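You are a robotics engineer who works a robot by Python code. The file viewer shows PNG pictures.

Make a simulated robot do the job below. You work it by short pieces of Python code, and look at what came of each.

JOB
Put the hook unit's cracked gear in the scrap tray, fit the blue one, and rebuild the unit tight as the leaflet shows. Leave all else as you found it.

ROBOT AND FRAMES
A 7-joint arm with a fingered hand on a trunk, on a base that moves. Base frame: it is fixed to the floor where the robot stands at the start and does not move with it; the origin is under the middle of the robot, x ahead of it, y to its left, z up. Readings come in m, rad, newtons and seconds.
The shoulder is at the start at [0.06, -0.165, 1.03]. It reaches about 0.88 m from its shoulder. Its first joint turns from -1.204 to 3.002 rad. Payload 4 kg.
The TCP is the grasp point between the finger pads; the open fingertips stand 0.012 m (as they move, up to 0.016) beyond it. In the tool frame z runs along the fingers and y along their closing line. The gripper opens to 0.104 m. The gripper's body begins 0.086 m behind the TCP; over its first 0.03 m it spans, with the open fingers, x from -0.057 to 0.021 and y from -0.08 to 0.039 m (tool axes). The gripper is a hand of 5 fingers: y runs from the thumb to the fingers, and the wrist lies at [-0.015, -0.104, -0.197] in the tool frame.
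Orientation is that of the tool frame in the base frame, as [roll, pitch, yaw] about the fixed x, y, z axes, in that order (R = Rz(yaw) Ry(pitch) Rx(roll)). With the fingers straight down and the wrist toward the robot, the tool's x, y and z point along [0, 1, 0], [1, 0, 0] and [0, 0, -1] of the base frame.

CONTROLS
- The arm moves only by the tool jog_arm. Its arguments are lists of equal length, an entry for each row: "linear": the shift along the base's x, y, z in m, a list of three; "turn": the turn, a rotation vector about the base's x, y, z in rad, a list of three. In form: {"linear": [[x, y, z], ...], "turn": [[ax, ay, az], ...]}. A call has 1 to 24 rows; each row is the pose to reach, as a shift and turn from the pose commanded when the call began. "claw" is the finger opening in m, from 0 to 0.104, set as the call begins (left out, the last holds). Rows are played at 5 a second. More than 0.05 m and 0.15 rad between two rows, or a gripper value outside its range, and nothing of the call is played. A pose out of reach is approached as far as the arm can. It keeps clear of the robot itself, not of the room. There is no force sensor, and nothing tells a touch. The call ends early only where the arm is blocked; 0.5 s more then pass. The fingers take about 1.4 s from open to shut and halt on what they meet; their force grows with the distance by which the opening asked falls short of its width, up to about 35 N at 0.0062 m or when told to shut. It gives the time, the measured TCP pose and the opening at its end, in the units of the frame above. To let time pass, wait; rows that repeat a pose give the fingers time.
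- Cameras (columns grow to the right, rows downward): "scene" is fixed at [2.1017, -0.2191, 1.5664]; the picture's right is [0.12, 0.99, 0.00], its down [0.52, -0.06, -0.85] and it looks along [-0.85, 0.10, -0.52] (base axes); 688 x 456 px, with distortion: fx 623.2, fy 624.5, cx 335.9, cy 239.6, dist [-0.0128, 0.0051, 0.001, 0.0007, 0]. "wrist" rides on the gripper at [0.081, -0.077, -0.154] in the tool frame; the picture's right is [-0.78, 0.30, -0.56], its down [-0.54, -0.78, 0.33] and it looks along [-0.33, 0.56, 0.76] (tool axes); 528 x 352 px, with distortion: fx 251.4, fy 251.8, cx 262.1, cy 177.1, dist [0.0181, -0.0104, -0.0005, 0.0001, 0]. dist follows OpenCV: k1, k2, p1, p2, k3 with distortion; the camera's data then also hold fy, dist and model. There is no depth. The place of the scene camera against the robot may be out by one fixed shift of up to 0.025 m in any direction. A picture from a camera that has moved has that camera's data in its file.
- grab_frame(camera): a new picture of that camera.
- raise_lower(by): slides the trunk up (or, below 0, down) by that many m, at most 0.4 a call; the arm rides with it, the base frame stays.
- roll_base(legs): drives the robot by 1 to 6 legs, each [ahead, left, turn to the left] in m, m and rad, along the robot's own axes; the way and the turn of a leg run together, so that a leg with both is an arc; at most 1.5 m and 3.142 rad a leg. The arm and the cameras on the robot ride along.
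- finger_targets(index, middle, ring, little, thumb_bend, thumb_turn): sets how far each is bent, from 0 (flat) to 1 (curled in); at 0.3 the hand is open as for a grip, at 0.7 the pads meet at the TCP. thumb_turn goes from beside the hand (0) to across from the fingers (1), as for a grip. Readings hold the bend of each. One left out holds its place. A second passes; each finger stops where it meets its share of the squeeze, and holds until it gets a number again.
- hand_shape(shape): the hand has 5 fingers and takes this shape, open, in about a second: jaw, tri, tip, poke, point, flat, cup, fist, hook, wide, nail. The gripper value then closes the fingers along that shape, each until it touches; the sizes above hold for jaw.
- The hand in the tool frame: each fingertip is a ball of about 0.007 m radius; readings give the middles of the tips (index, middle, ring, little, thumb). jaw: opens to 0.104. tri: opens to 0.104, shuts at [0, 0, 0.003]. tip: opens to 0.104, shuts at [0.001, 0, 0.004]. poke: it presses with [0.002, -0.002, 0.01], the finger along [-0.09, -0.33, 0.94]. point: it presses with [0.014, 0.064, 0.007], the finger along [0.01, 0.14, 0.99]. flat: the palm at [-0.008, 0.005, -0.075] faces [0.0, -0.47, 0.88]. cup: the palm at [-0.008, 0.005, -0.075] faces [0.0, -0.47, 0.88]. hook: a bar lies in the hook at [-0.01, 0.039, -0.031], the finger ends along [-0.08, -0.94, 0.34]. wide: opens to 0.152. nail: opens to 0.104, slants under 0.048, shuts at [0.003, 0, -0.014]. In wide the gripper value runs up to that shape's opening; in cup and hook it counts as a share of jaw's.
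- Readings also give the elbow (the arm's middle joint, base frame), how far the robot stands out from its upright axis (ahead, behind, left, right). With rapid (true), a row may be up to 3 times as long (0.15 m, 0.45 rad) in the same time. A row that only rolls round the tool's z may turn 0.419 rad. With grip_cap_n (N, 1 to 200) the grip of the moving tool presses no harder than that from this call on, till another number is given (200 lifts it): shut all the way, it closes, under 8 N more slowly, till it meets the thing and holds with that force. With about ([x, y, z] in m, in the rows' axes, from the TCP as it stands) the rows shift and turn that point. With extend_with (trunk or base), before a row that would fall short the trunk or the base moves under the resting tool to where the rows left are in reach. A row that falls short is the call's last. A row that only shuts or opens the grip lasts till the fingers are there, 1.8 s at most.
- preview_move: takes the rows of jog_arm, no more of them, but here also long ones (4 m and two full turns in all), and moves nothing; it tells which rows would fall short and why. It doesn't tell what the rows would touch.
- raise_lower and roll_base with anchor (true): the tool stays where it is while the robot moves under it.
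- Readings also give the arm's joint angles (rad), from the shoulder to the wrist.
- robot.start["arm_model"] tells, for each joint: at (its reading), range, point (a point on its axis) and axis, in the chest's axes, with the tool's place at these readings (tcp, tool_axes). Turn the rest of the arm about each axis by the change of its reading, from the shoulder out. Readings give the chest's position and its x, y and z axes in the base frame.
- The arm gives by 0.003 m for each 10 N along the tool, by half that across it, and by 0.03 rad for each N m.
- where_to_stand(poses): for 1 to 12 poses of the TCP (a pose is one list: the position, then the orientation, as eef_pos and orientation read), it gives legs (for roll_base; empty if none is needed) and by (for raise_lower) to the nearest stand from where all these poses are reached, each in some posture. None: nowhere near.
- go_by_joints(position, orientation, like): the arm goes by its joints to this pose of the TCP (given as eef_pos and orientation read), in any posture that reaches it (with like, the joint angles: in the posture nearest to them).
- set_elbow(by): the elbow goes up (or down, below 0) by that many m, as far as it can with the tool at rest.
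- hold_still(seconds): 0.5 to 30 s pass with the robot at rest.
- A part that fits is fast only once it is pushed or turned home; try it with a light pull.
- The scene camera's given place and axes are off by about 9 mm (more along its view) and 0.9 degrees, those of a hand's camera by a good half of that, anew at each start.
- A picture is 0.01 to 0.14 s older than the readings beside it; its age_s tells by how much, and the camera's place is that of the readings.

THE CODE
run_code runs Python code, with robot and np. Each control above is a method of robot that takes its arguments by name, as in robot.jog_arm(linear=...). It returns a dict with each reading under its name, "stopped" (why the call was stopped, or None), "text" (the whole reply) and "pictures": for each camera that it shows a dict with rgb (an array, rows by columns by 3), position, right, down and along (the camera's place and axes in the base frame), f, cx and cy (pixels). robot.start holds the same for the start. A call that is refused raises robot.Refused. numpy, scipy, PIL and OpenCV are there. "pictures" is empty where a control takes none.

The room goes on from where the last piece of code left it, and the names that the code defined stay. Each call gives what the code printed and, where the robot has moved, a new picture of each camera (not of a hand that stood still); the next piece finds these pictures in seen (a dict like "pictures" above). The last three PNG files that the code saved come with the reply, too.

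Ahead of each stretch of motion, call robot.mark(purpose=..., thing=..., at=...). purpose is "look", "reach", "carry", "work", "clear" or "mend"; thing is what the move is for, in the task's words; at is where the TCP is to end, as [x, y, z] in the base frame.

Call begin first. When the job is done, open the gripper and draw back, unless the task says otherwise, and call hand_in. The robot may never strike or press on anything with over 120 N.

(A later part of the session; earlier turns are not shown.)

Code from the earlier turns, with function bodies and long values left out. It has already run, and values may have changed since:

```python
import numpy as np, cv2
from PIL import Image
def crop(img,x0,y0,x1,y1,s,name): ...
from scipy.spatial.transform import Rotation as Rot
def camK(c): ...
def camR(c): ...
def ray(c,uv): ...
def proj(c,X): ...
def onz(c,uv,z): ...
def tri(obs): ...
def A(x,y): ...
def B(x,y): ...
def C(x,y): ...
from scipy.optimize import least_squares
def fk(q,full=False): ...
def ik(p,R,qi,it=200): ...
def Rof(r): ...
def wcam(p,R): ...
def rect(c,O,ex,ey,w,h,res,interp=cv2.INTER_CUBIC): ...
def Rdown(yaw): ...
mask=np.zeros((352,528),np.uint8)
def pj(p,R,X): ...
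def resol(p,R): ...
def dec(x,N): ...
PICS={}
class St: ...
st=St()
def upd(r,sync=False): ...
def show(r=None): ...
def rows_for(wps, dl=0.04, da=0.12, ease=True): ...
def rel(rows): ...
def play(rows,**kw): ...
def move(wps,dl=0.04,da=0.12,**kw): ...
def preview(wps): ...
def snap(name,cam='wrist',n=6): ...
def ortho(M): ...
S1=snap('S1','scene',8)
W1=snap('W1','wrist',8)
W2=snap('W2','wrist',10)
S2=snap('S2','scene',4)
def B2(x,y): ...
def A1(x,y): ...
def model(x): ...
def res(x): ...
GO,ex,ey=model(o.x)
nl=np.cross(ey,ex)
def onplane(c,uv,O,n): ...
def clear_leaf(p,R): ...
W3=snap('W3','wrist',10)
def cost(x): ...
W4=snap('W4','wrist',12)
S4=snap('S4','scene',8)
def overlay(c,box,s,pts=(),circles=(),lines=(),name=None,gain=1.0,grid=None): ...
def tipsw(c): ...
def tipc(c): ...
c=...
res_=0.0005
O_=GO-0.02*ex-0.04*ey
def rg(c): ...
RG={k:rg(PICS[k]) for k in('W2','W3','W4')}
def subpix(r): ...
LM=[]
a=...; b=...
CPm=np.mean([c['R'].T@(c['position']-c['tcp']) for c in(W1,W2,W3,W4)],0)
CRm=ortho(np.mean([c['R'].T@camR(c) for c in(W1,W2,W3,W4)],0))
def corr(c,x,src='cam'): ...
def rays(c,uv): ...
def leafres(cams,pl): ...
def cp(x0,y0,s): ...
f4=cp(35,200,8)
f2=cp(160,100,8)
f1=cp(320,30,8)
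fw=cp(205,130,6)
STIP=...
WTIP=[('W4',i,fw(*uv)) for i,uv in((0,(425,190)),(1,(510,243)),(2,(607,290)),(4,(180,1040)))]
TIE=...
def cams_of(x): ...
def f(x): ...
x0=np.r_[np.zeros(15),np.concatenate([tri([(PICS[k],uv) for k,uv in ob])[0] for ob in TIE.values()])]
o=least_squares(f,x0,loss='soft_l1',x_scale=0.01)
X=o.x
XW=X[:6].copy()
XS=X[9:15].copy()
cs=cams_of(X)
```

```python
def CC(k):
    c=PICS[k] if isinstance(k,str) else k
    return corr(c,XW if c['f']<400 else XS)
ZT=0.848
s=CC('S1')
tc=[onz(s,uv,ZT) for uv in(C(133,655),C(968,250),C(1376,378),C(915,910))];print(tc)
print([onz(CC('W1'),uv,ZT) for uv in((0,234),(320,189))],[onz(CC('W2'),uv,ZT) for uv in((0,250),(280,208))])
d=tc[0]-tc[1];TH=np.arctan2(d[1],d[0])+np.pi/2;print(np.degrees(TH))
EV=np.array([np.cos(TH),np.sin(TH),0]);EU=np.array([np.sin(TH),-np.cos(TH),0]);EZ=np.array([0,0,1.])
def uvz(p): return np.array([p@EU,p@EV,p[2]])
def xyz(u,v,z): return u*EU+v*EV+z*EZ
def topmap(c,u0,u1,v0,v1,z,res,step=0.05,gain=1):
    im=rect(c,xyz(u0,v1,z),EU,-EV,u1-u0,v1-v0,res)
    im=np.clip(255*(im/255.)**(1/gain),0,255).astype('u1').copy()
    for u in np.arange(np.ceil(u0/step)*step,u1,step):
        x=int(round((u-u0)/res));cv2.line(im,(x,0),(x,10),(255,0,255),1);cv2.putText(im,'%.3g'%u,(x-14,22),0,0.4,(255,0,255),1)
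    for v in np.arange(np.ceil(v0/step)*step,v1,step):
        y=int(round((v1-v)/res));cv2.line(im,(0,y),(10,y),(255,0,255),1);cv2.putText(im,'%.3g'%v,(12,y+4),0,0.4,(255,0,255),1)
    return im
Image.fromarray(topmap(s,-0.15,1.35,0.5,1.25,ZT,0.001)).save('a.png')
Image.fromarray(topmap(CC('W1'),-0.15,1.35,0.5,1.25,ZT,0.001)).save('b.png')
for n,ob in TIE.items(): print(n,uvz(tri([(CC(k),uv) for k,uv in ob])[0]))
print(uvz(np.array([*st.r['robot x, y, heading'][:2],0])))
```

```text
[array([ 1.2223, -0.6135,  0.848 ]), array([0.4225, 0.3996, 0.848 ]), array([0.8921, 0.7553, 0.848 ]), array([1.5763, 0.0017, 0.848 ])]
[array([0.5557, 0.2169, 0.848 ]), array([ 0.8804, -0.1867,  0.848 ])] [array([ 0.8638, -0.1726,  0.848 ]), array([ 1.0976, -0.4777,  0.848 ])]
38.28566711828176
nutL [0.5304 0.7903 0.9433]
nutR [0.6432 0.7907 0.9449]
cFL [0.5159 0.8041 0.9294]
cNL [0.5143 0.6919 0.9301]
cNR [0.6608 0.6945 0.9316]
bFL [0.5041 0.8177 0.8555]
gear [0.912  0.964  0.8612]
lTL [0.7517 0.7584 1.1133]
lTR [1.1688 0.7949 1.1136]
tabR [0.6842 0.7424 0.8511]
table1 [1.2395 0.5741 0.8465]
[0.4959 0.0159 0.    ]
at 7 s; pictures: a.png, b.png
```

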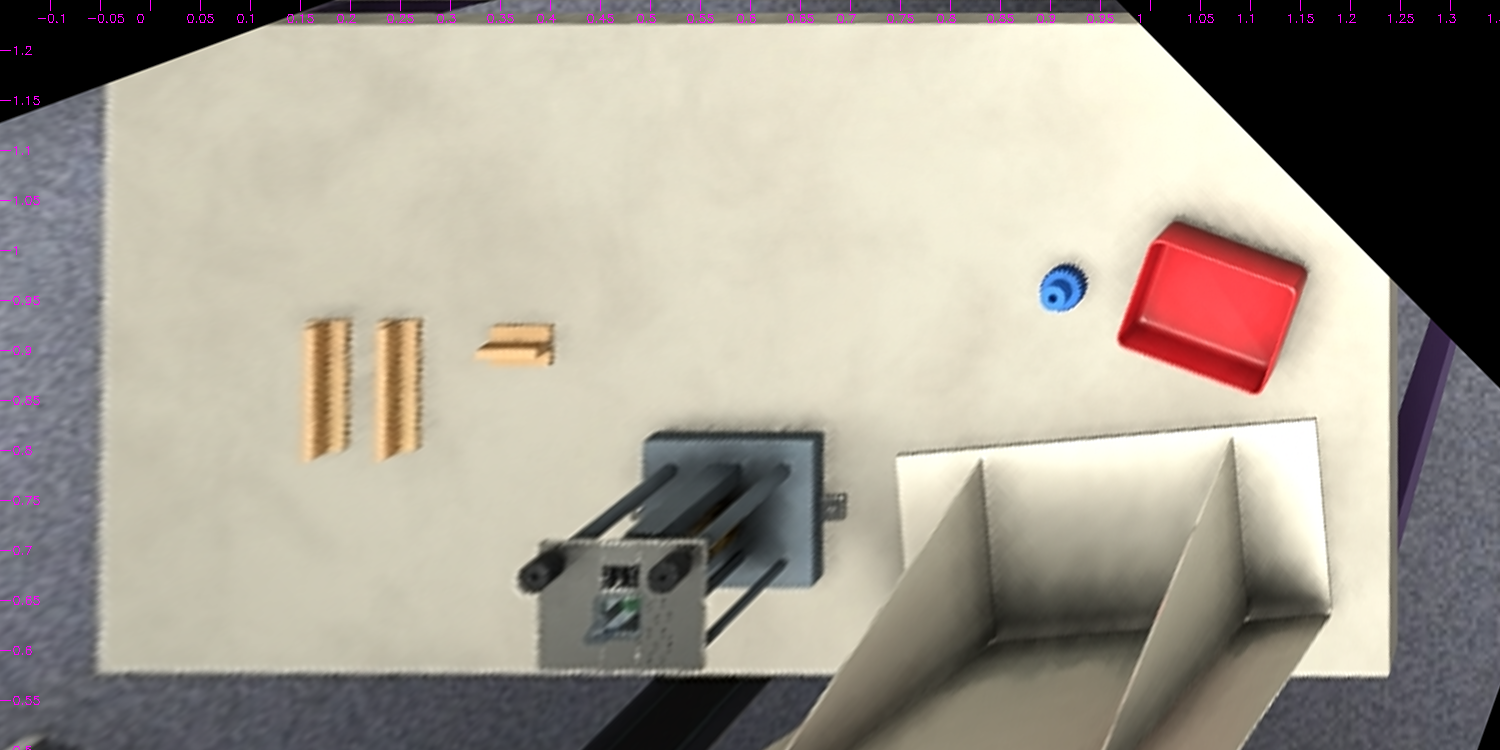

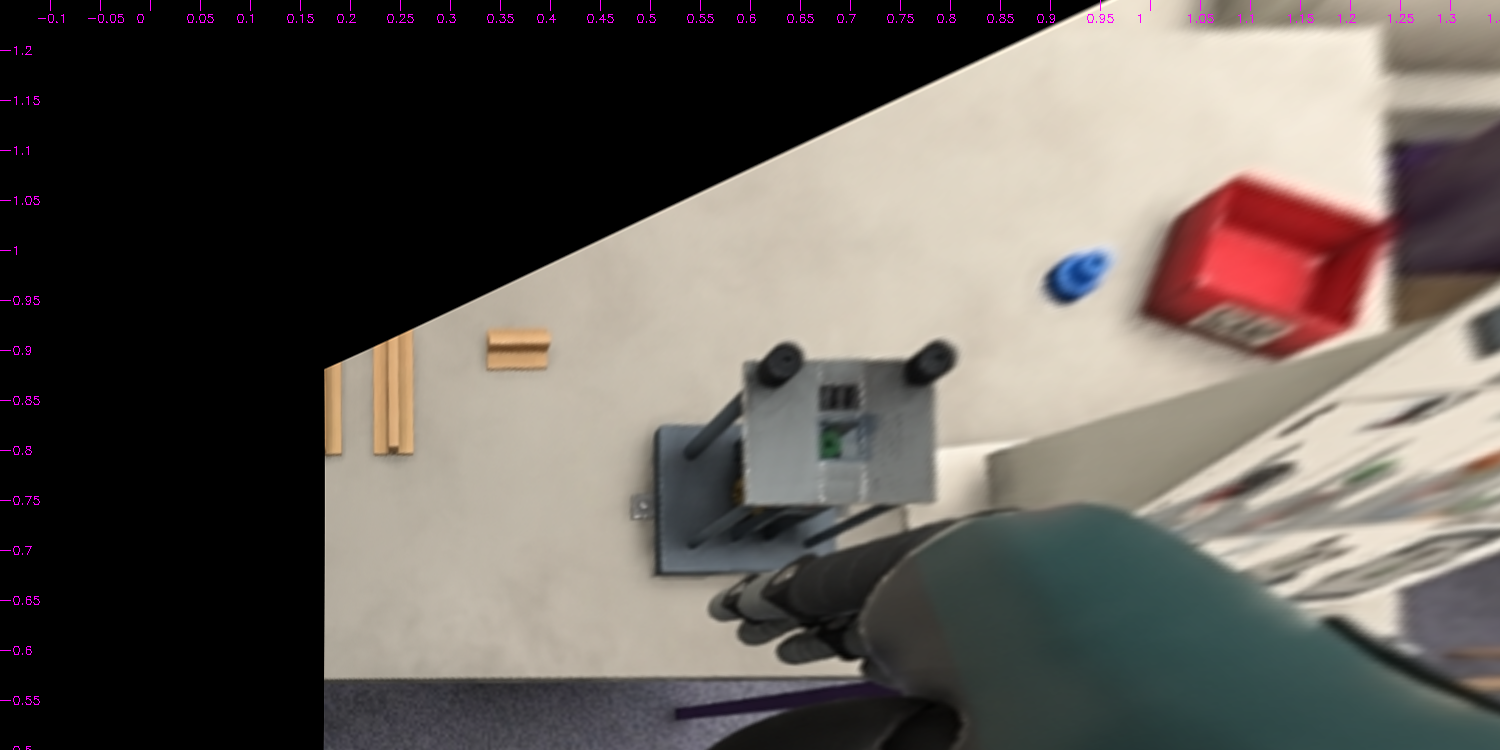

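```python
UC=np.array([0.587,0.746])
robot.mark(purpose='reach',thing='clear lid',at=[float(x) for x in xyz(*UC,0.95)])
r=upd(robot.hand_shape(shape='tip'));print(r['text'])
S5=snap('S5','scene',10);W5=snap('W5','wrist',6)
overlay(CC('S5'),(25,160,135,280),9,circles=tipc(CC('S5')),gain=1.3,name='a.png')
overlay(CC('W5'),(205,100,405,330),5,circles=tipc(CC('W5')),name='b.png',gain=1.6)
r=upd(robot.raise_lower(by=0.25),True);print(r['text'])
```

```text
time: 8.4
eef_pos: [1.21, -0.5287, 0.9899]
orientation: [2.531, -0.403, 1.696]
finger_gap: 0.0977
shape: tip
bend: [0.31, 0.9, 0.93, 0.92, 0.33, 0.97]
fingertips: [[0.0004, 0.0582, 0.002], [-0.0083, -0.0029, -0.0425], [-0.0254, -0.0071, -0.0524], [-0.0375, -0.009, -0.0552], [-0.0003, -0.0589, 0.0018]]
joint angles: [1.546, 0.389, -1.23, 0.644, -1.798, 0.463, -2.779]
elbow: [0.7016, -0.657, 1.0297]
trunk travel left (down, up): [-0.525, 0.385]
robot x, y, heading: [0.3197, -0.3794, 0.002]
stands out: [0.949, 0.24, 0.24, 0.348]
chest position: [0.3249, -0.3828, 1.0294]
chest axes: [[1.0, 0.0012, -0.0038], [-0.0012, 1.0, 0.0023], [0.0038, -0.0023, 1.0]]
time: 19.5
eef_pos: [1.21, -0.5304, 1.2381]
orientation: [2.531, -0.403, 1.696]
finger_gap: 0.0977
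shape: tip
bend: [0.31, 0.93, 0.95, 0.96, 0.3, 0.97]
fingertips: [[0.0004, 0.0582, 0.002], [-0.0088, -0.0045, -0.0466], [-0.0242, -0.0072, -0.0567], [-0.0362, -0.0082, -0.0616], [0.0, -0.0601, 0.0014]]
joint angles: [1.552, 0.393, -1.243, 0.649, -1.796, 0.463, -2.768]
elbow: [0.6994, -0.6591, 1.2771]
trunk travel left (down, up): [-0.775, 0.135]
robot x, y, heading: [0.3197, -0.3794, 0.002]
stands out: [0.949, 0.24, 0.24, 0.349]
chest position: [0.3255, -0.3836, 1.2768]
chest axes: [[1.0, 0.0012, -0.0039], [-0.0012, 1.0, 0.0024], [0.0039, -0.0024, 1.0]]
at 20 s; pictures: scene, wrist, a.png, b.png
```

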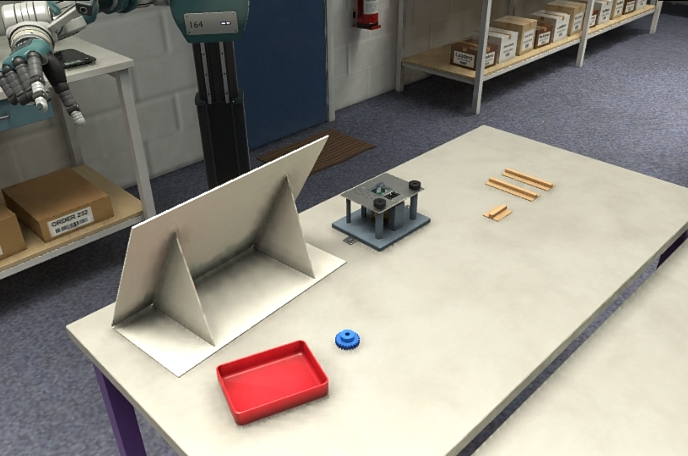

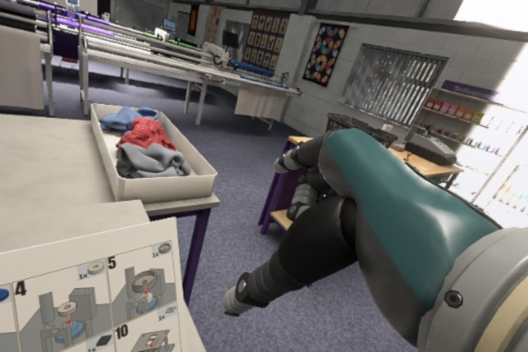

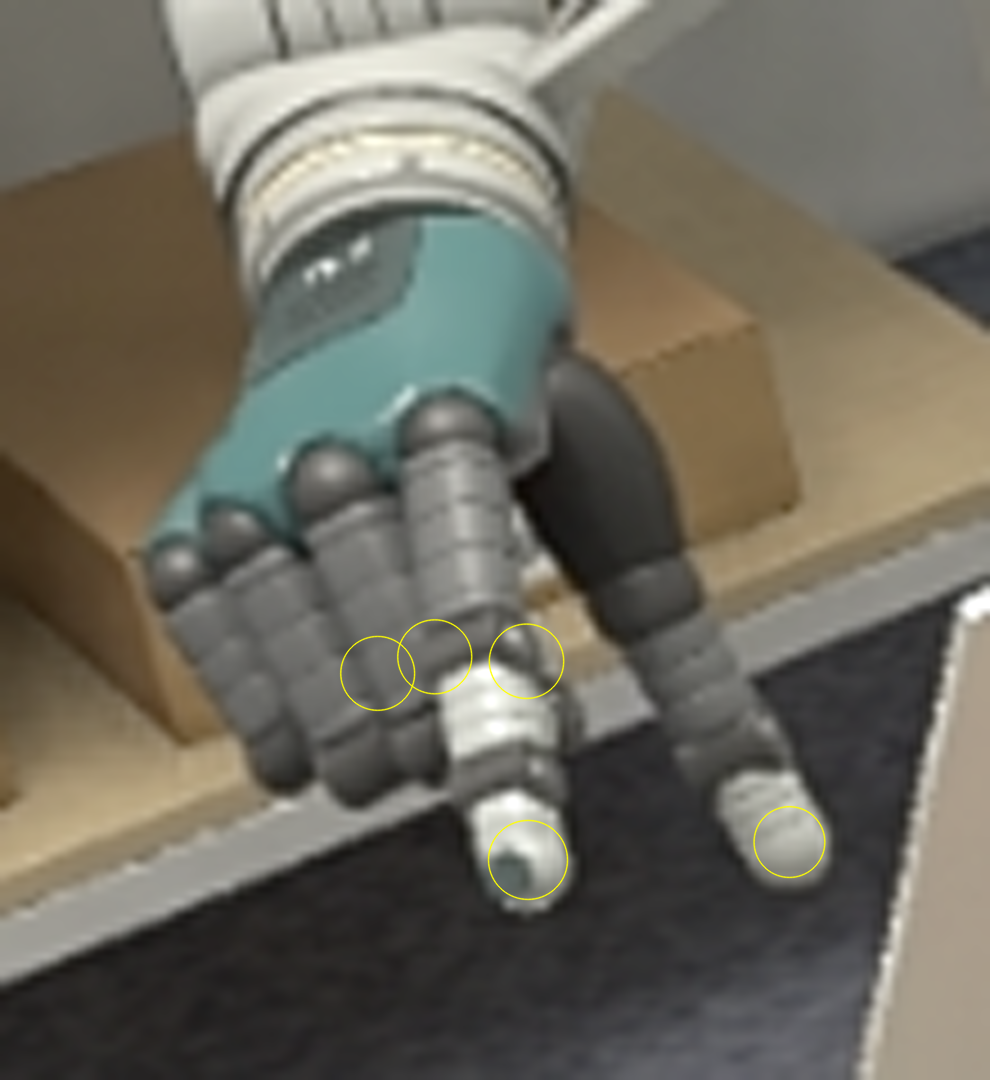

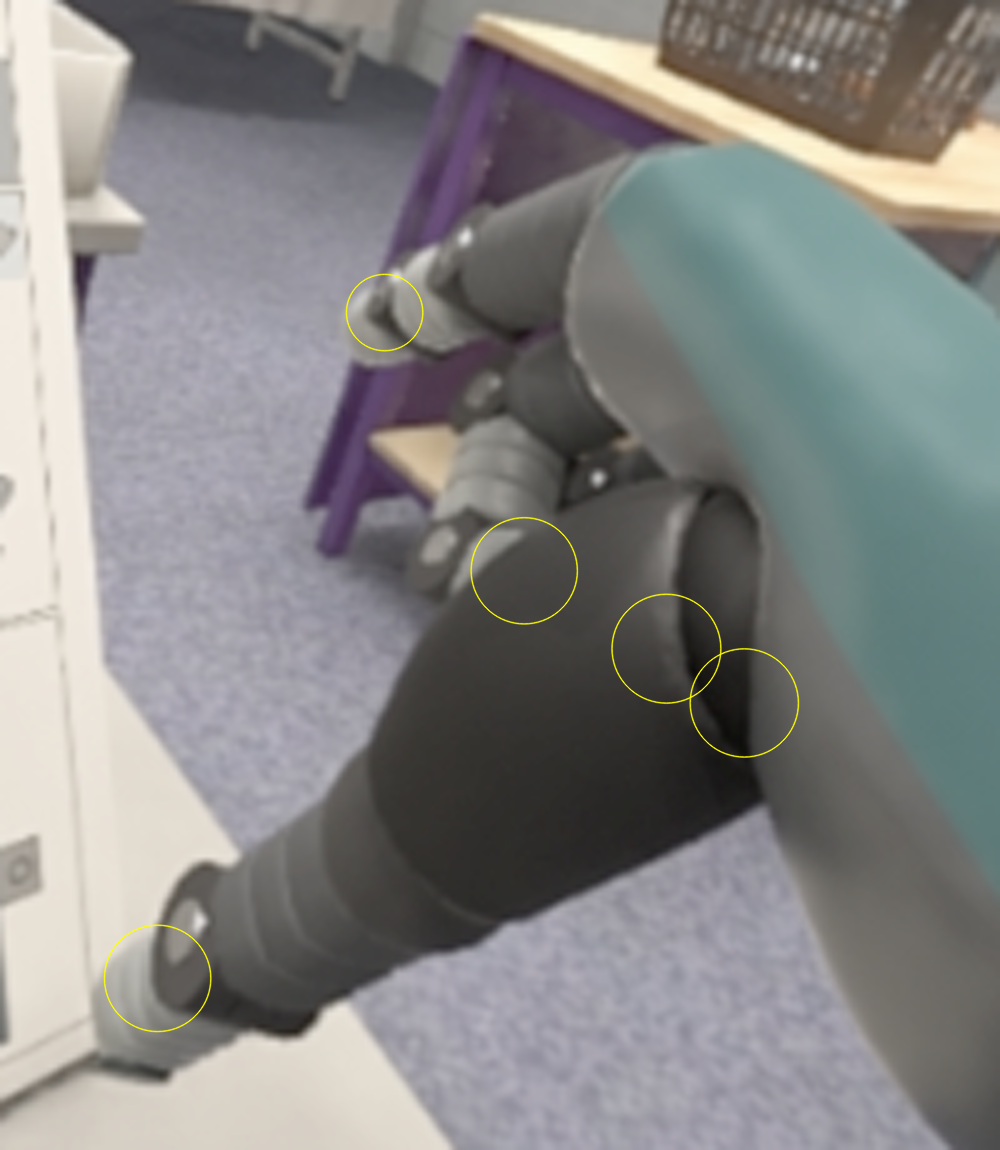

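```python
def Rt(yawdeg): return Rdown(TH+np.radians(yawdeg))
stand=xyz(0.34,0.285,0);rx,ry,rh=st.r['robot x, y, heading']
Rz=lambda a:Rot.from_euler('z',a).as_matrix()
tgt=xyz(0.575,0.72,1.15)
loc=Rz(-TH)@(tgt-stand);pc=np.array([rx,ry,0])+Rz(rh)@loc;Rc=Rdown(rh+np.radians(-20))
print(loc,pc)
rr=preview([(pc,Rc)])
def arcleg(goal,gh):
    rx,ry,rh=st.r['robot x, y, heading'];d=(Rz(-rh)@(goal-np.array([rx,ry,0])))[:2];th=gh-rh
    V=np.eye(2) if abs(th)<1e-4 else np.array([[np.sin(th),-(1-np.cos(th))],[1-np.cos(th),np.sin(th)]])/th
    a=np.linalg.solve(V,d);return [float(a[0]),float(a[1]),float(th)]
if 'every row' in rr['text']:
    move([(pc,Rc)],dl=0.048,da=0.14)
    leg=arcleg(stand,TH);print(leg)
    r=upd(robot.roll_base(legs=[leg]),True);print(r['text'])
    print(uvz(np.array([*r['robot x, y, heading'][:2],0])),uvz(st.p))
    W6=snap('W6','wrist',8);S6=snap('S6','scene',4)
```

```text
[ 0.435 -0.235  1.15 ] [ 0.7552 -0.6135  1.15  ]
every row is in reach
fingertips at the last pose, as now bent (base frame): [[0.808, -0.632, 1.15], [0.747, -0.62, 1.199], [0.738, -0.634, 1.208], [0.734, -0.644, 1.214], [0.697, -0.592, 1.149]]
t 24.7 stop None pos [0.7551, -0.6135, 1.1511] err mm [-0.1  0.   1.1] rot err [-0.001 -0.008  0.002] gap 0.0977 q [1.625, 1.281, -1.36, 2.396, -2.019, 1.648, -1.744] elbow [0.4934, -0.8639, 1.2908] chest [0.3233, -0.3851, 1.281]
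[0.20717297660803136, 0.23972258997471055, 0.666210947536546]
time: 27.6
eef_pos: [0.9216, 0.0004, 1.1505]
orientation: [3.138, 0.0, 1.899]
finger_gap: 0.0977
shape: tip
bend: [0.31, 0.93, 0.95, 0.96, 0.3, 0.97]
fingertips: [[0.0004, 0.0582, 0.002], [-0.0088, -0.0045, -0.0466], [-0.0242, -0.0072, -0.0567], [-0.0362, -0.0082, -0.0616], [0.0, -0.0601, 0.0014]]
joint angles: [1.627, 1.278, -1.36, 2.395, -2.014, 1.649, -1.745]
elbow: [0.8785, -0.3555, 1.2916]
trunk travel left (down, up): [-0.776, 0.134]
robot x, y, heading: [0.4365, -0.0868, 0.67]
stands out: [0.499, 0.24, 0.24, 0.556]
chest position: [0.4408, -0.0883, 1.2816]
chest axes: [[0.7832, 0.6217, -0.0022], [-0.6217, 0.7832, 0.0028], [0.0035, -0.0009, 1.0]]
[0.3386 0.2888 0.    ] [0.5707 0.7236 1.1505]
at 33 s; pictures: scene, wrist
```

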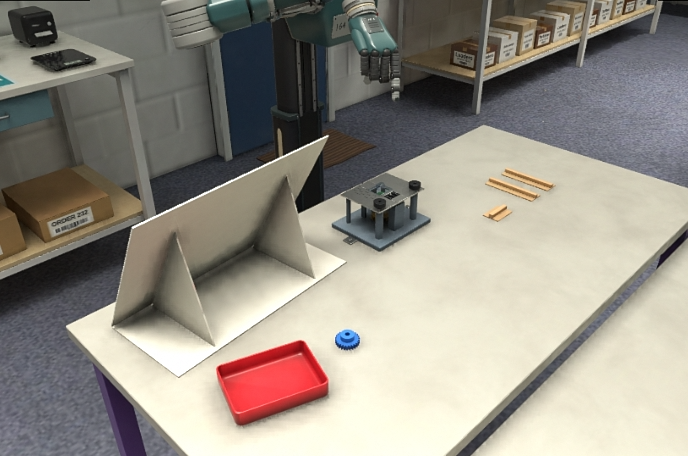

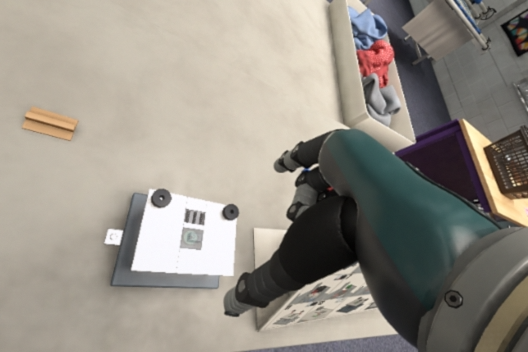

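```python
move([(xyz(0.585,0.738,1.04),Rt(-55))],claw=0.06)
W7=snap('W7','wrist',8)
move([(xyz(0.587,0.746,0.99),Rt(-90))],claw=0.05)
W8=snap('W8','wrist',8);S8=snap('S8','scene',8)
print(st.r['fingertips'])
overlay(W7,(80,120,320,352),5,name='a.png',grid=20,gain=1.2)
overlay(W8,(80,100,340,352),5,name='b.png',grid=20,gain=1.2)
```

```text
t 37.0 stop None pos [0.9414, -0.0011, 1.0382] err mm [-0.3  0.8 -1.8] rot err [-0.     0.003  0.001] gap 0.0609 q [1.384, 1.08, -1.513, 2.264, -2.267, 1.881, -1.08] elbow [0.9066, -0.2956, 1.2494] chest [0.4409, -0.0884, 1.2816]
t 38.8 stop None pos [0.9491, 0.0022, 0.9908] err mm [-0.2  0.7  0.8] rot err [0.002 0.002 0.001] gap 0.0497 q [1.553, 0.885, -1.833, 2.005, -1.97, 1.915, -0.442] elbow [0.9222, -0.2333, 1.2703] chest [0.4412, -0.0869, 1.2778]
[[0.0004, 0.0319, 0.004], [-0.0088, -0.0045, -0.0466], [-0.0254, -0.0068, -0.0552], [-0.036, -0.0075, -0.062], [-0.0008, -0.0336, 0.0025]]
at 39 s; pictures: scene, wrist, a.png, b.png
```

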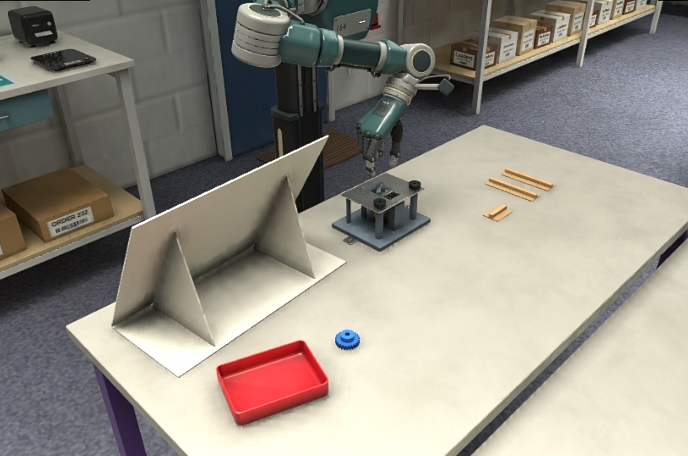

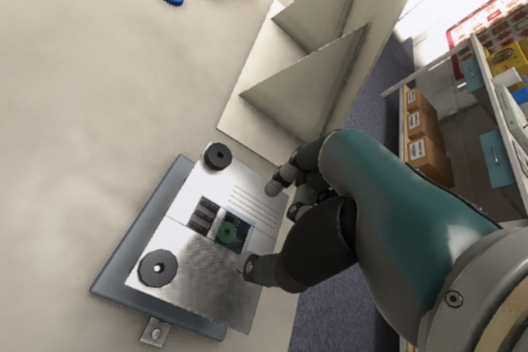

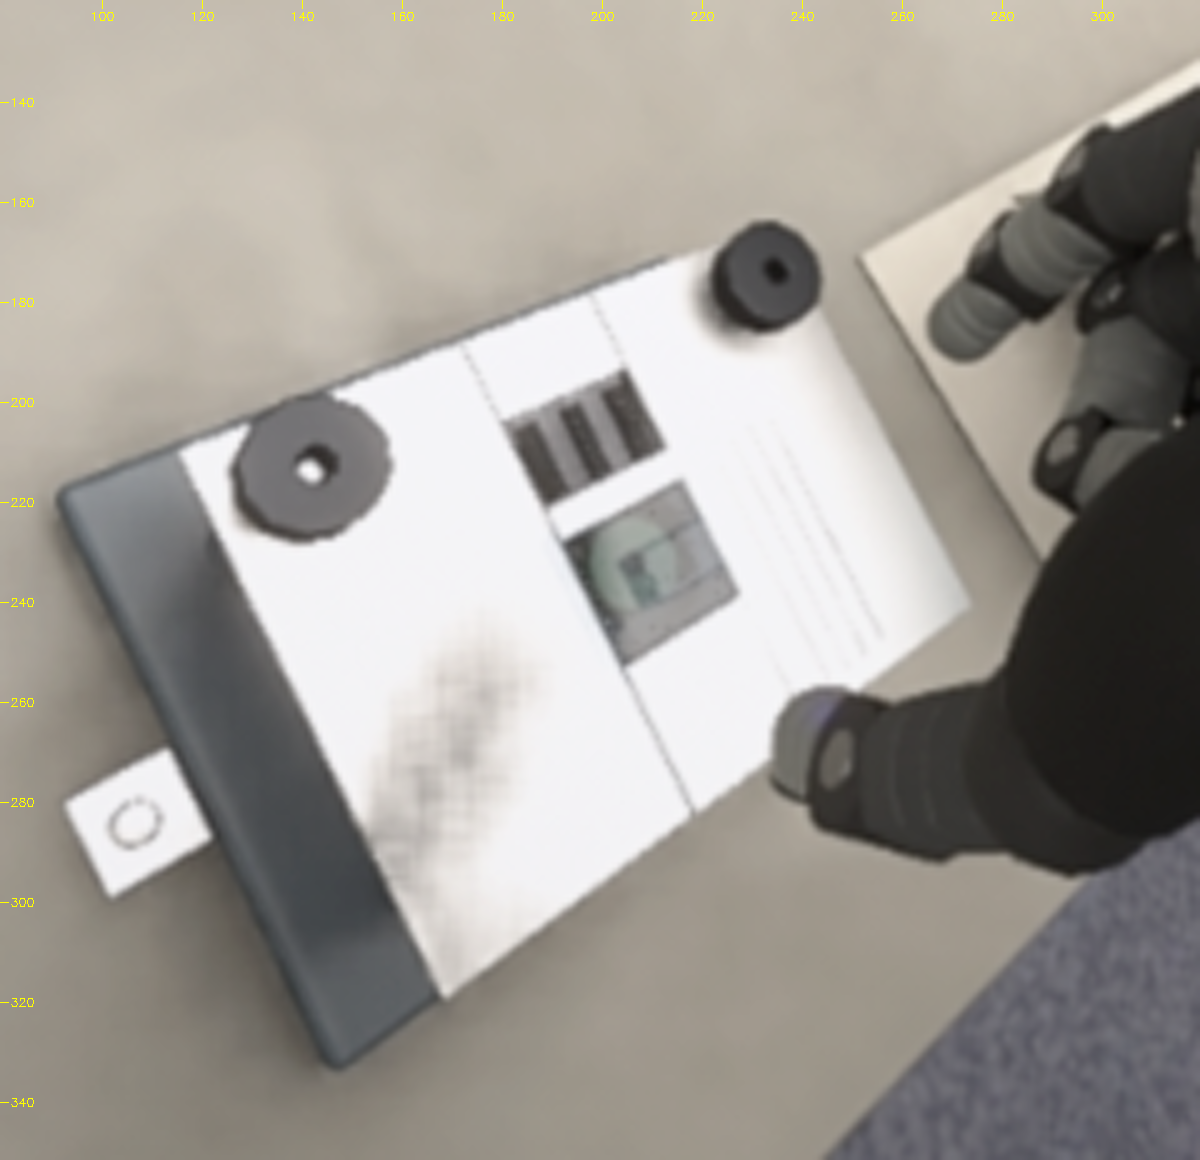

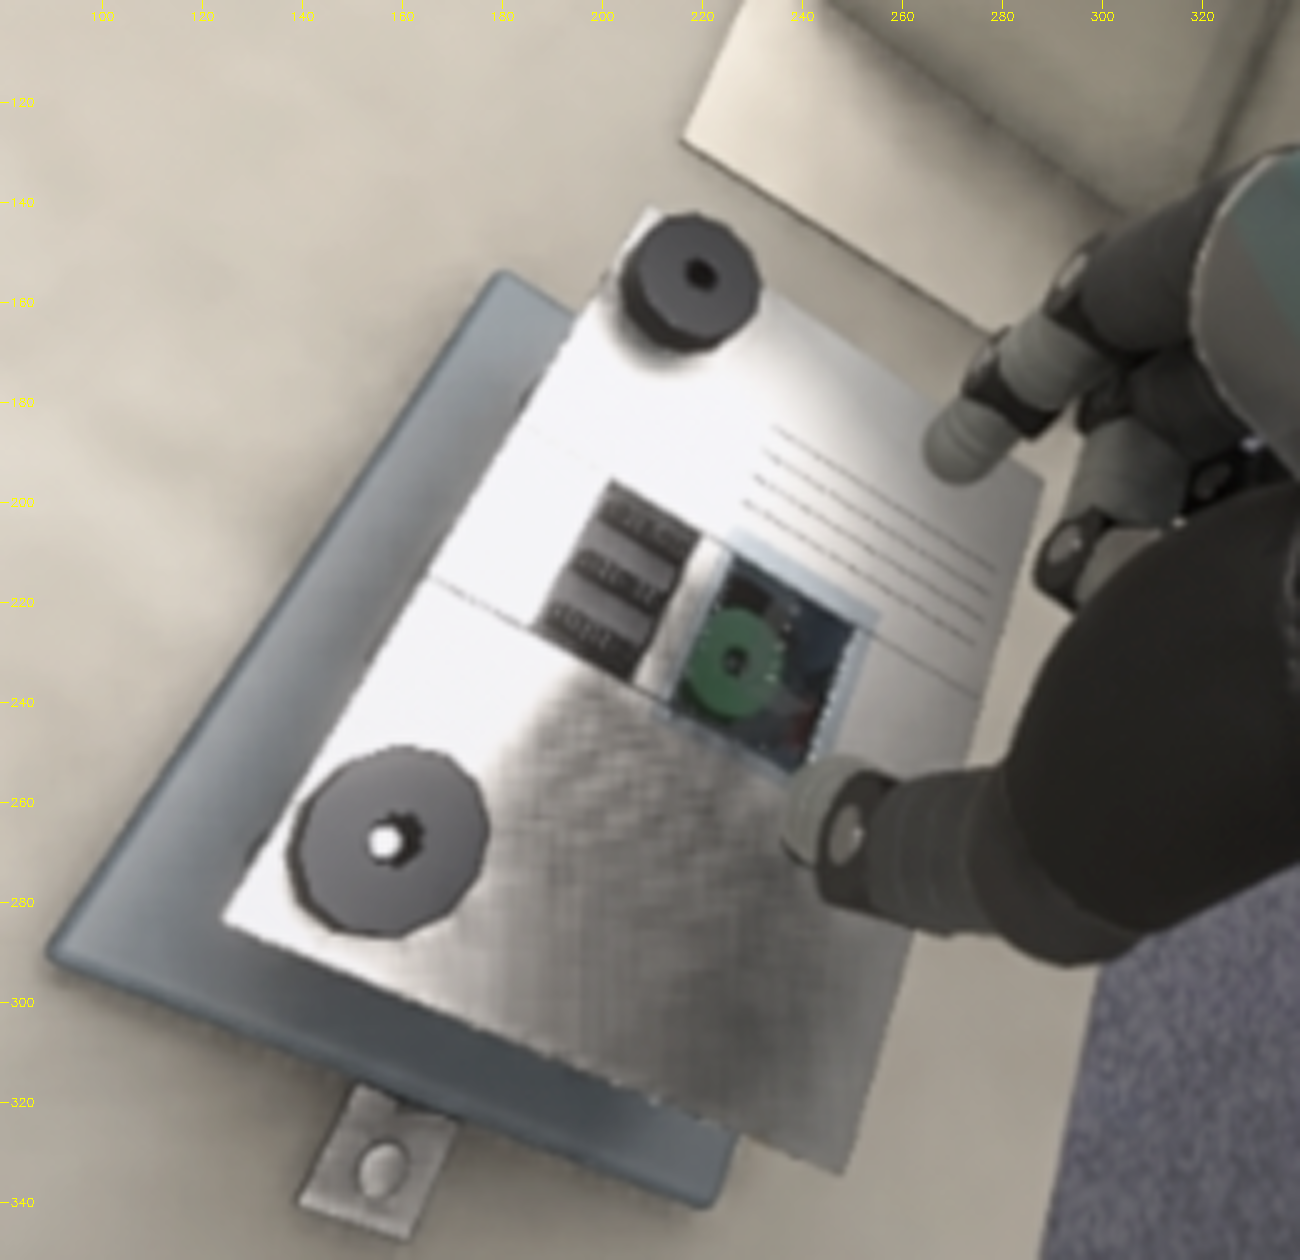

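```python
overlay(W6,(95,175,275,300),7,name='a.png',grid=20,gain=0.8)
a=overlay(W8,(200,195,270,265),10,grid=10,gain=1.6)
b=overlay(W7,(180,205,250,275),10,grid=10,gain=1.0)
c=overlay(S8,(362,170,402,205),20,grid=10,gain=1.2)
d=overlay(W1,(275,80,315,115),20,grid=10,gain=1.2)
Image.fromarray(np.vstack([np.hstack([a,b,a[:,:200]*0]),np.hstack([c,d])])).save('b.png')
overlay(S8,(325,110,445,255),9,name='c.png',grid=10,gain=1.3,circles=tipc(CC('S8')))
```

```text
at 39 s; pictures: a.png, b.png, c.png
```

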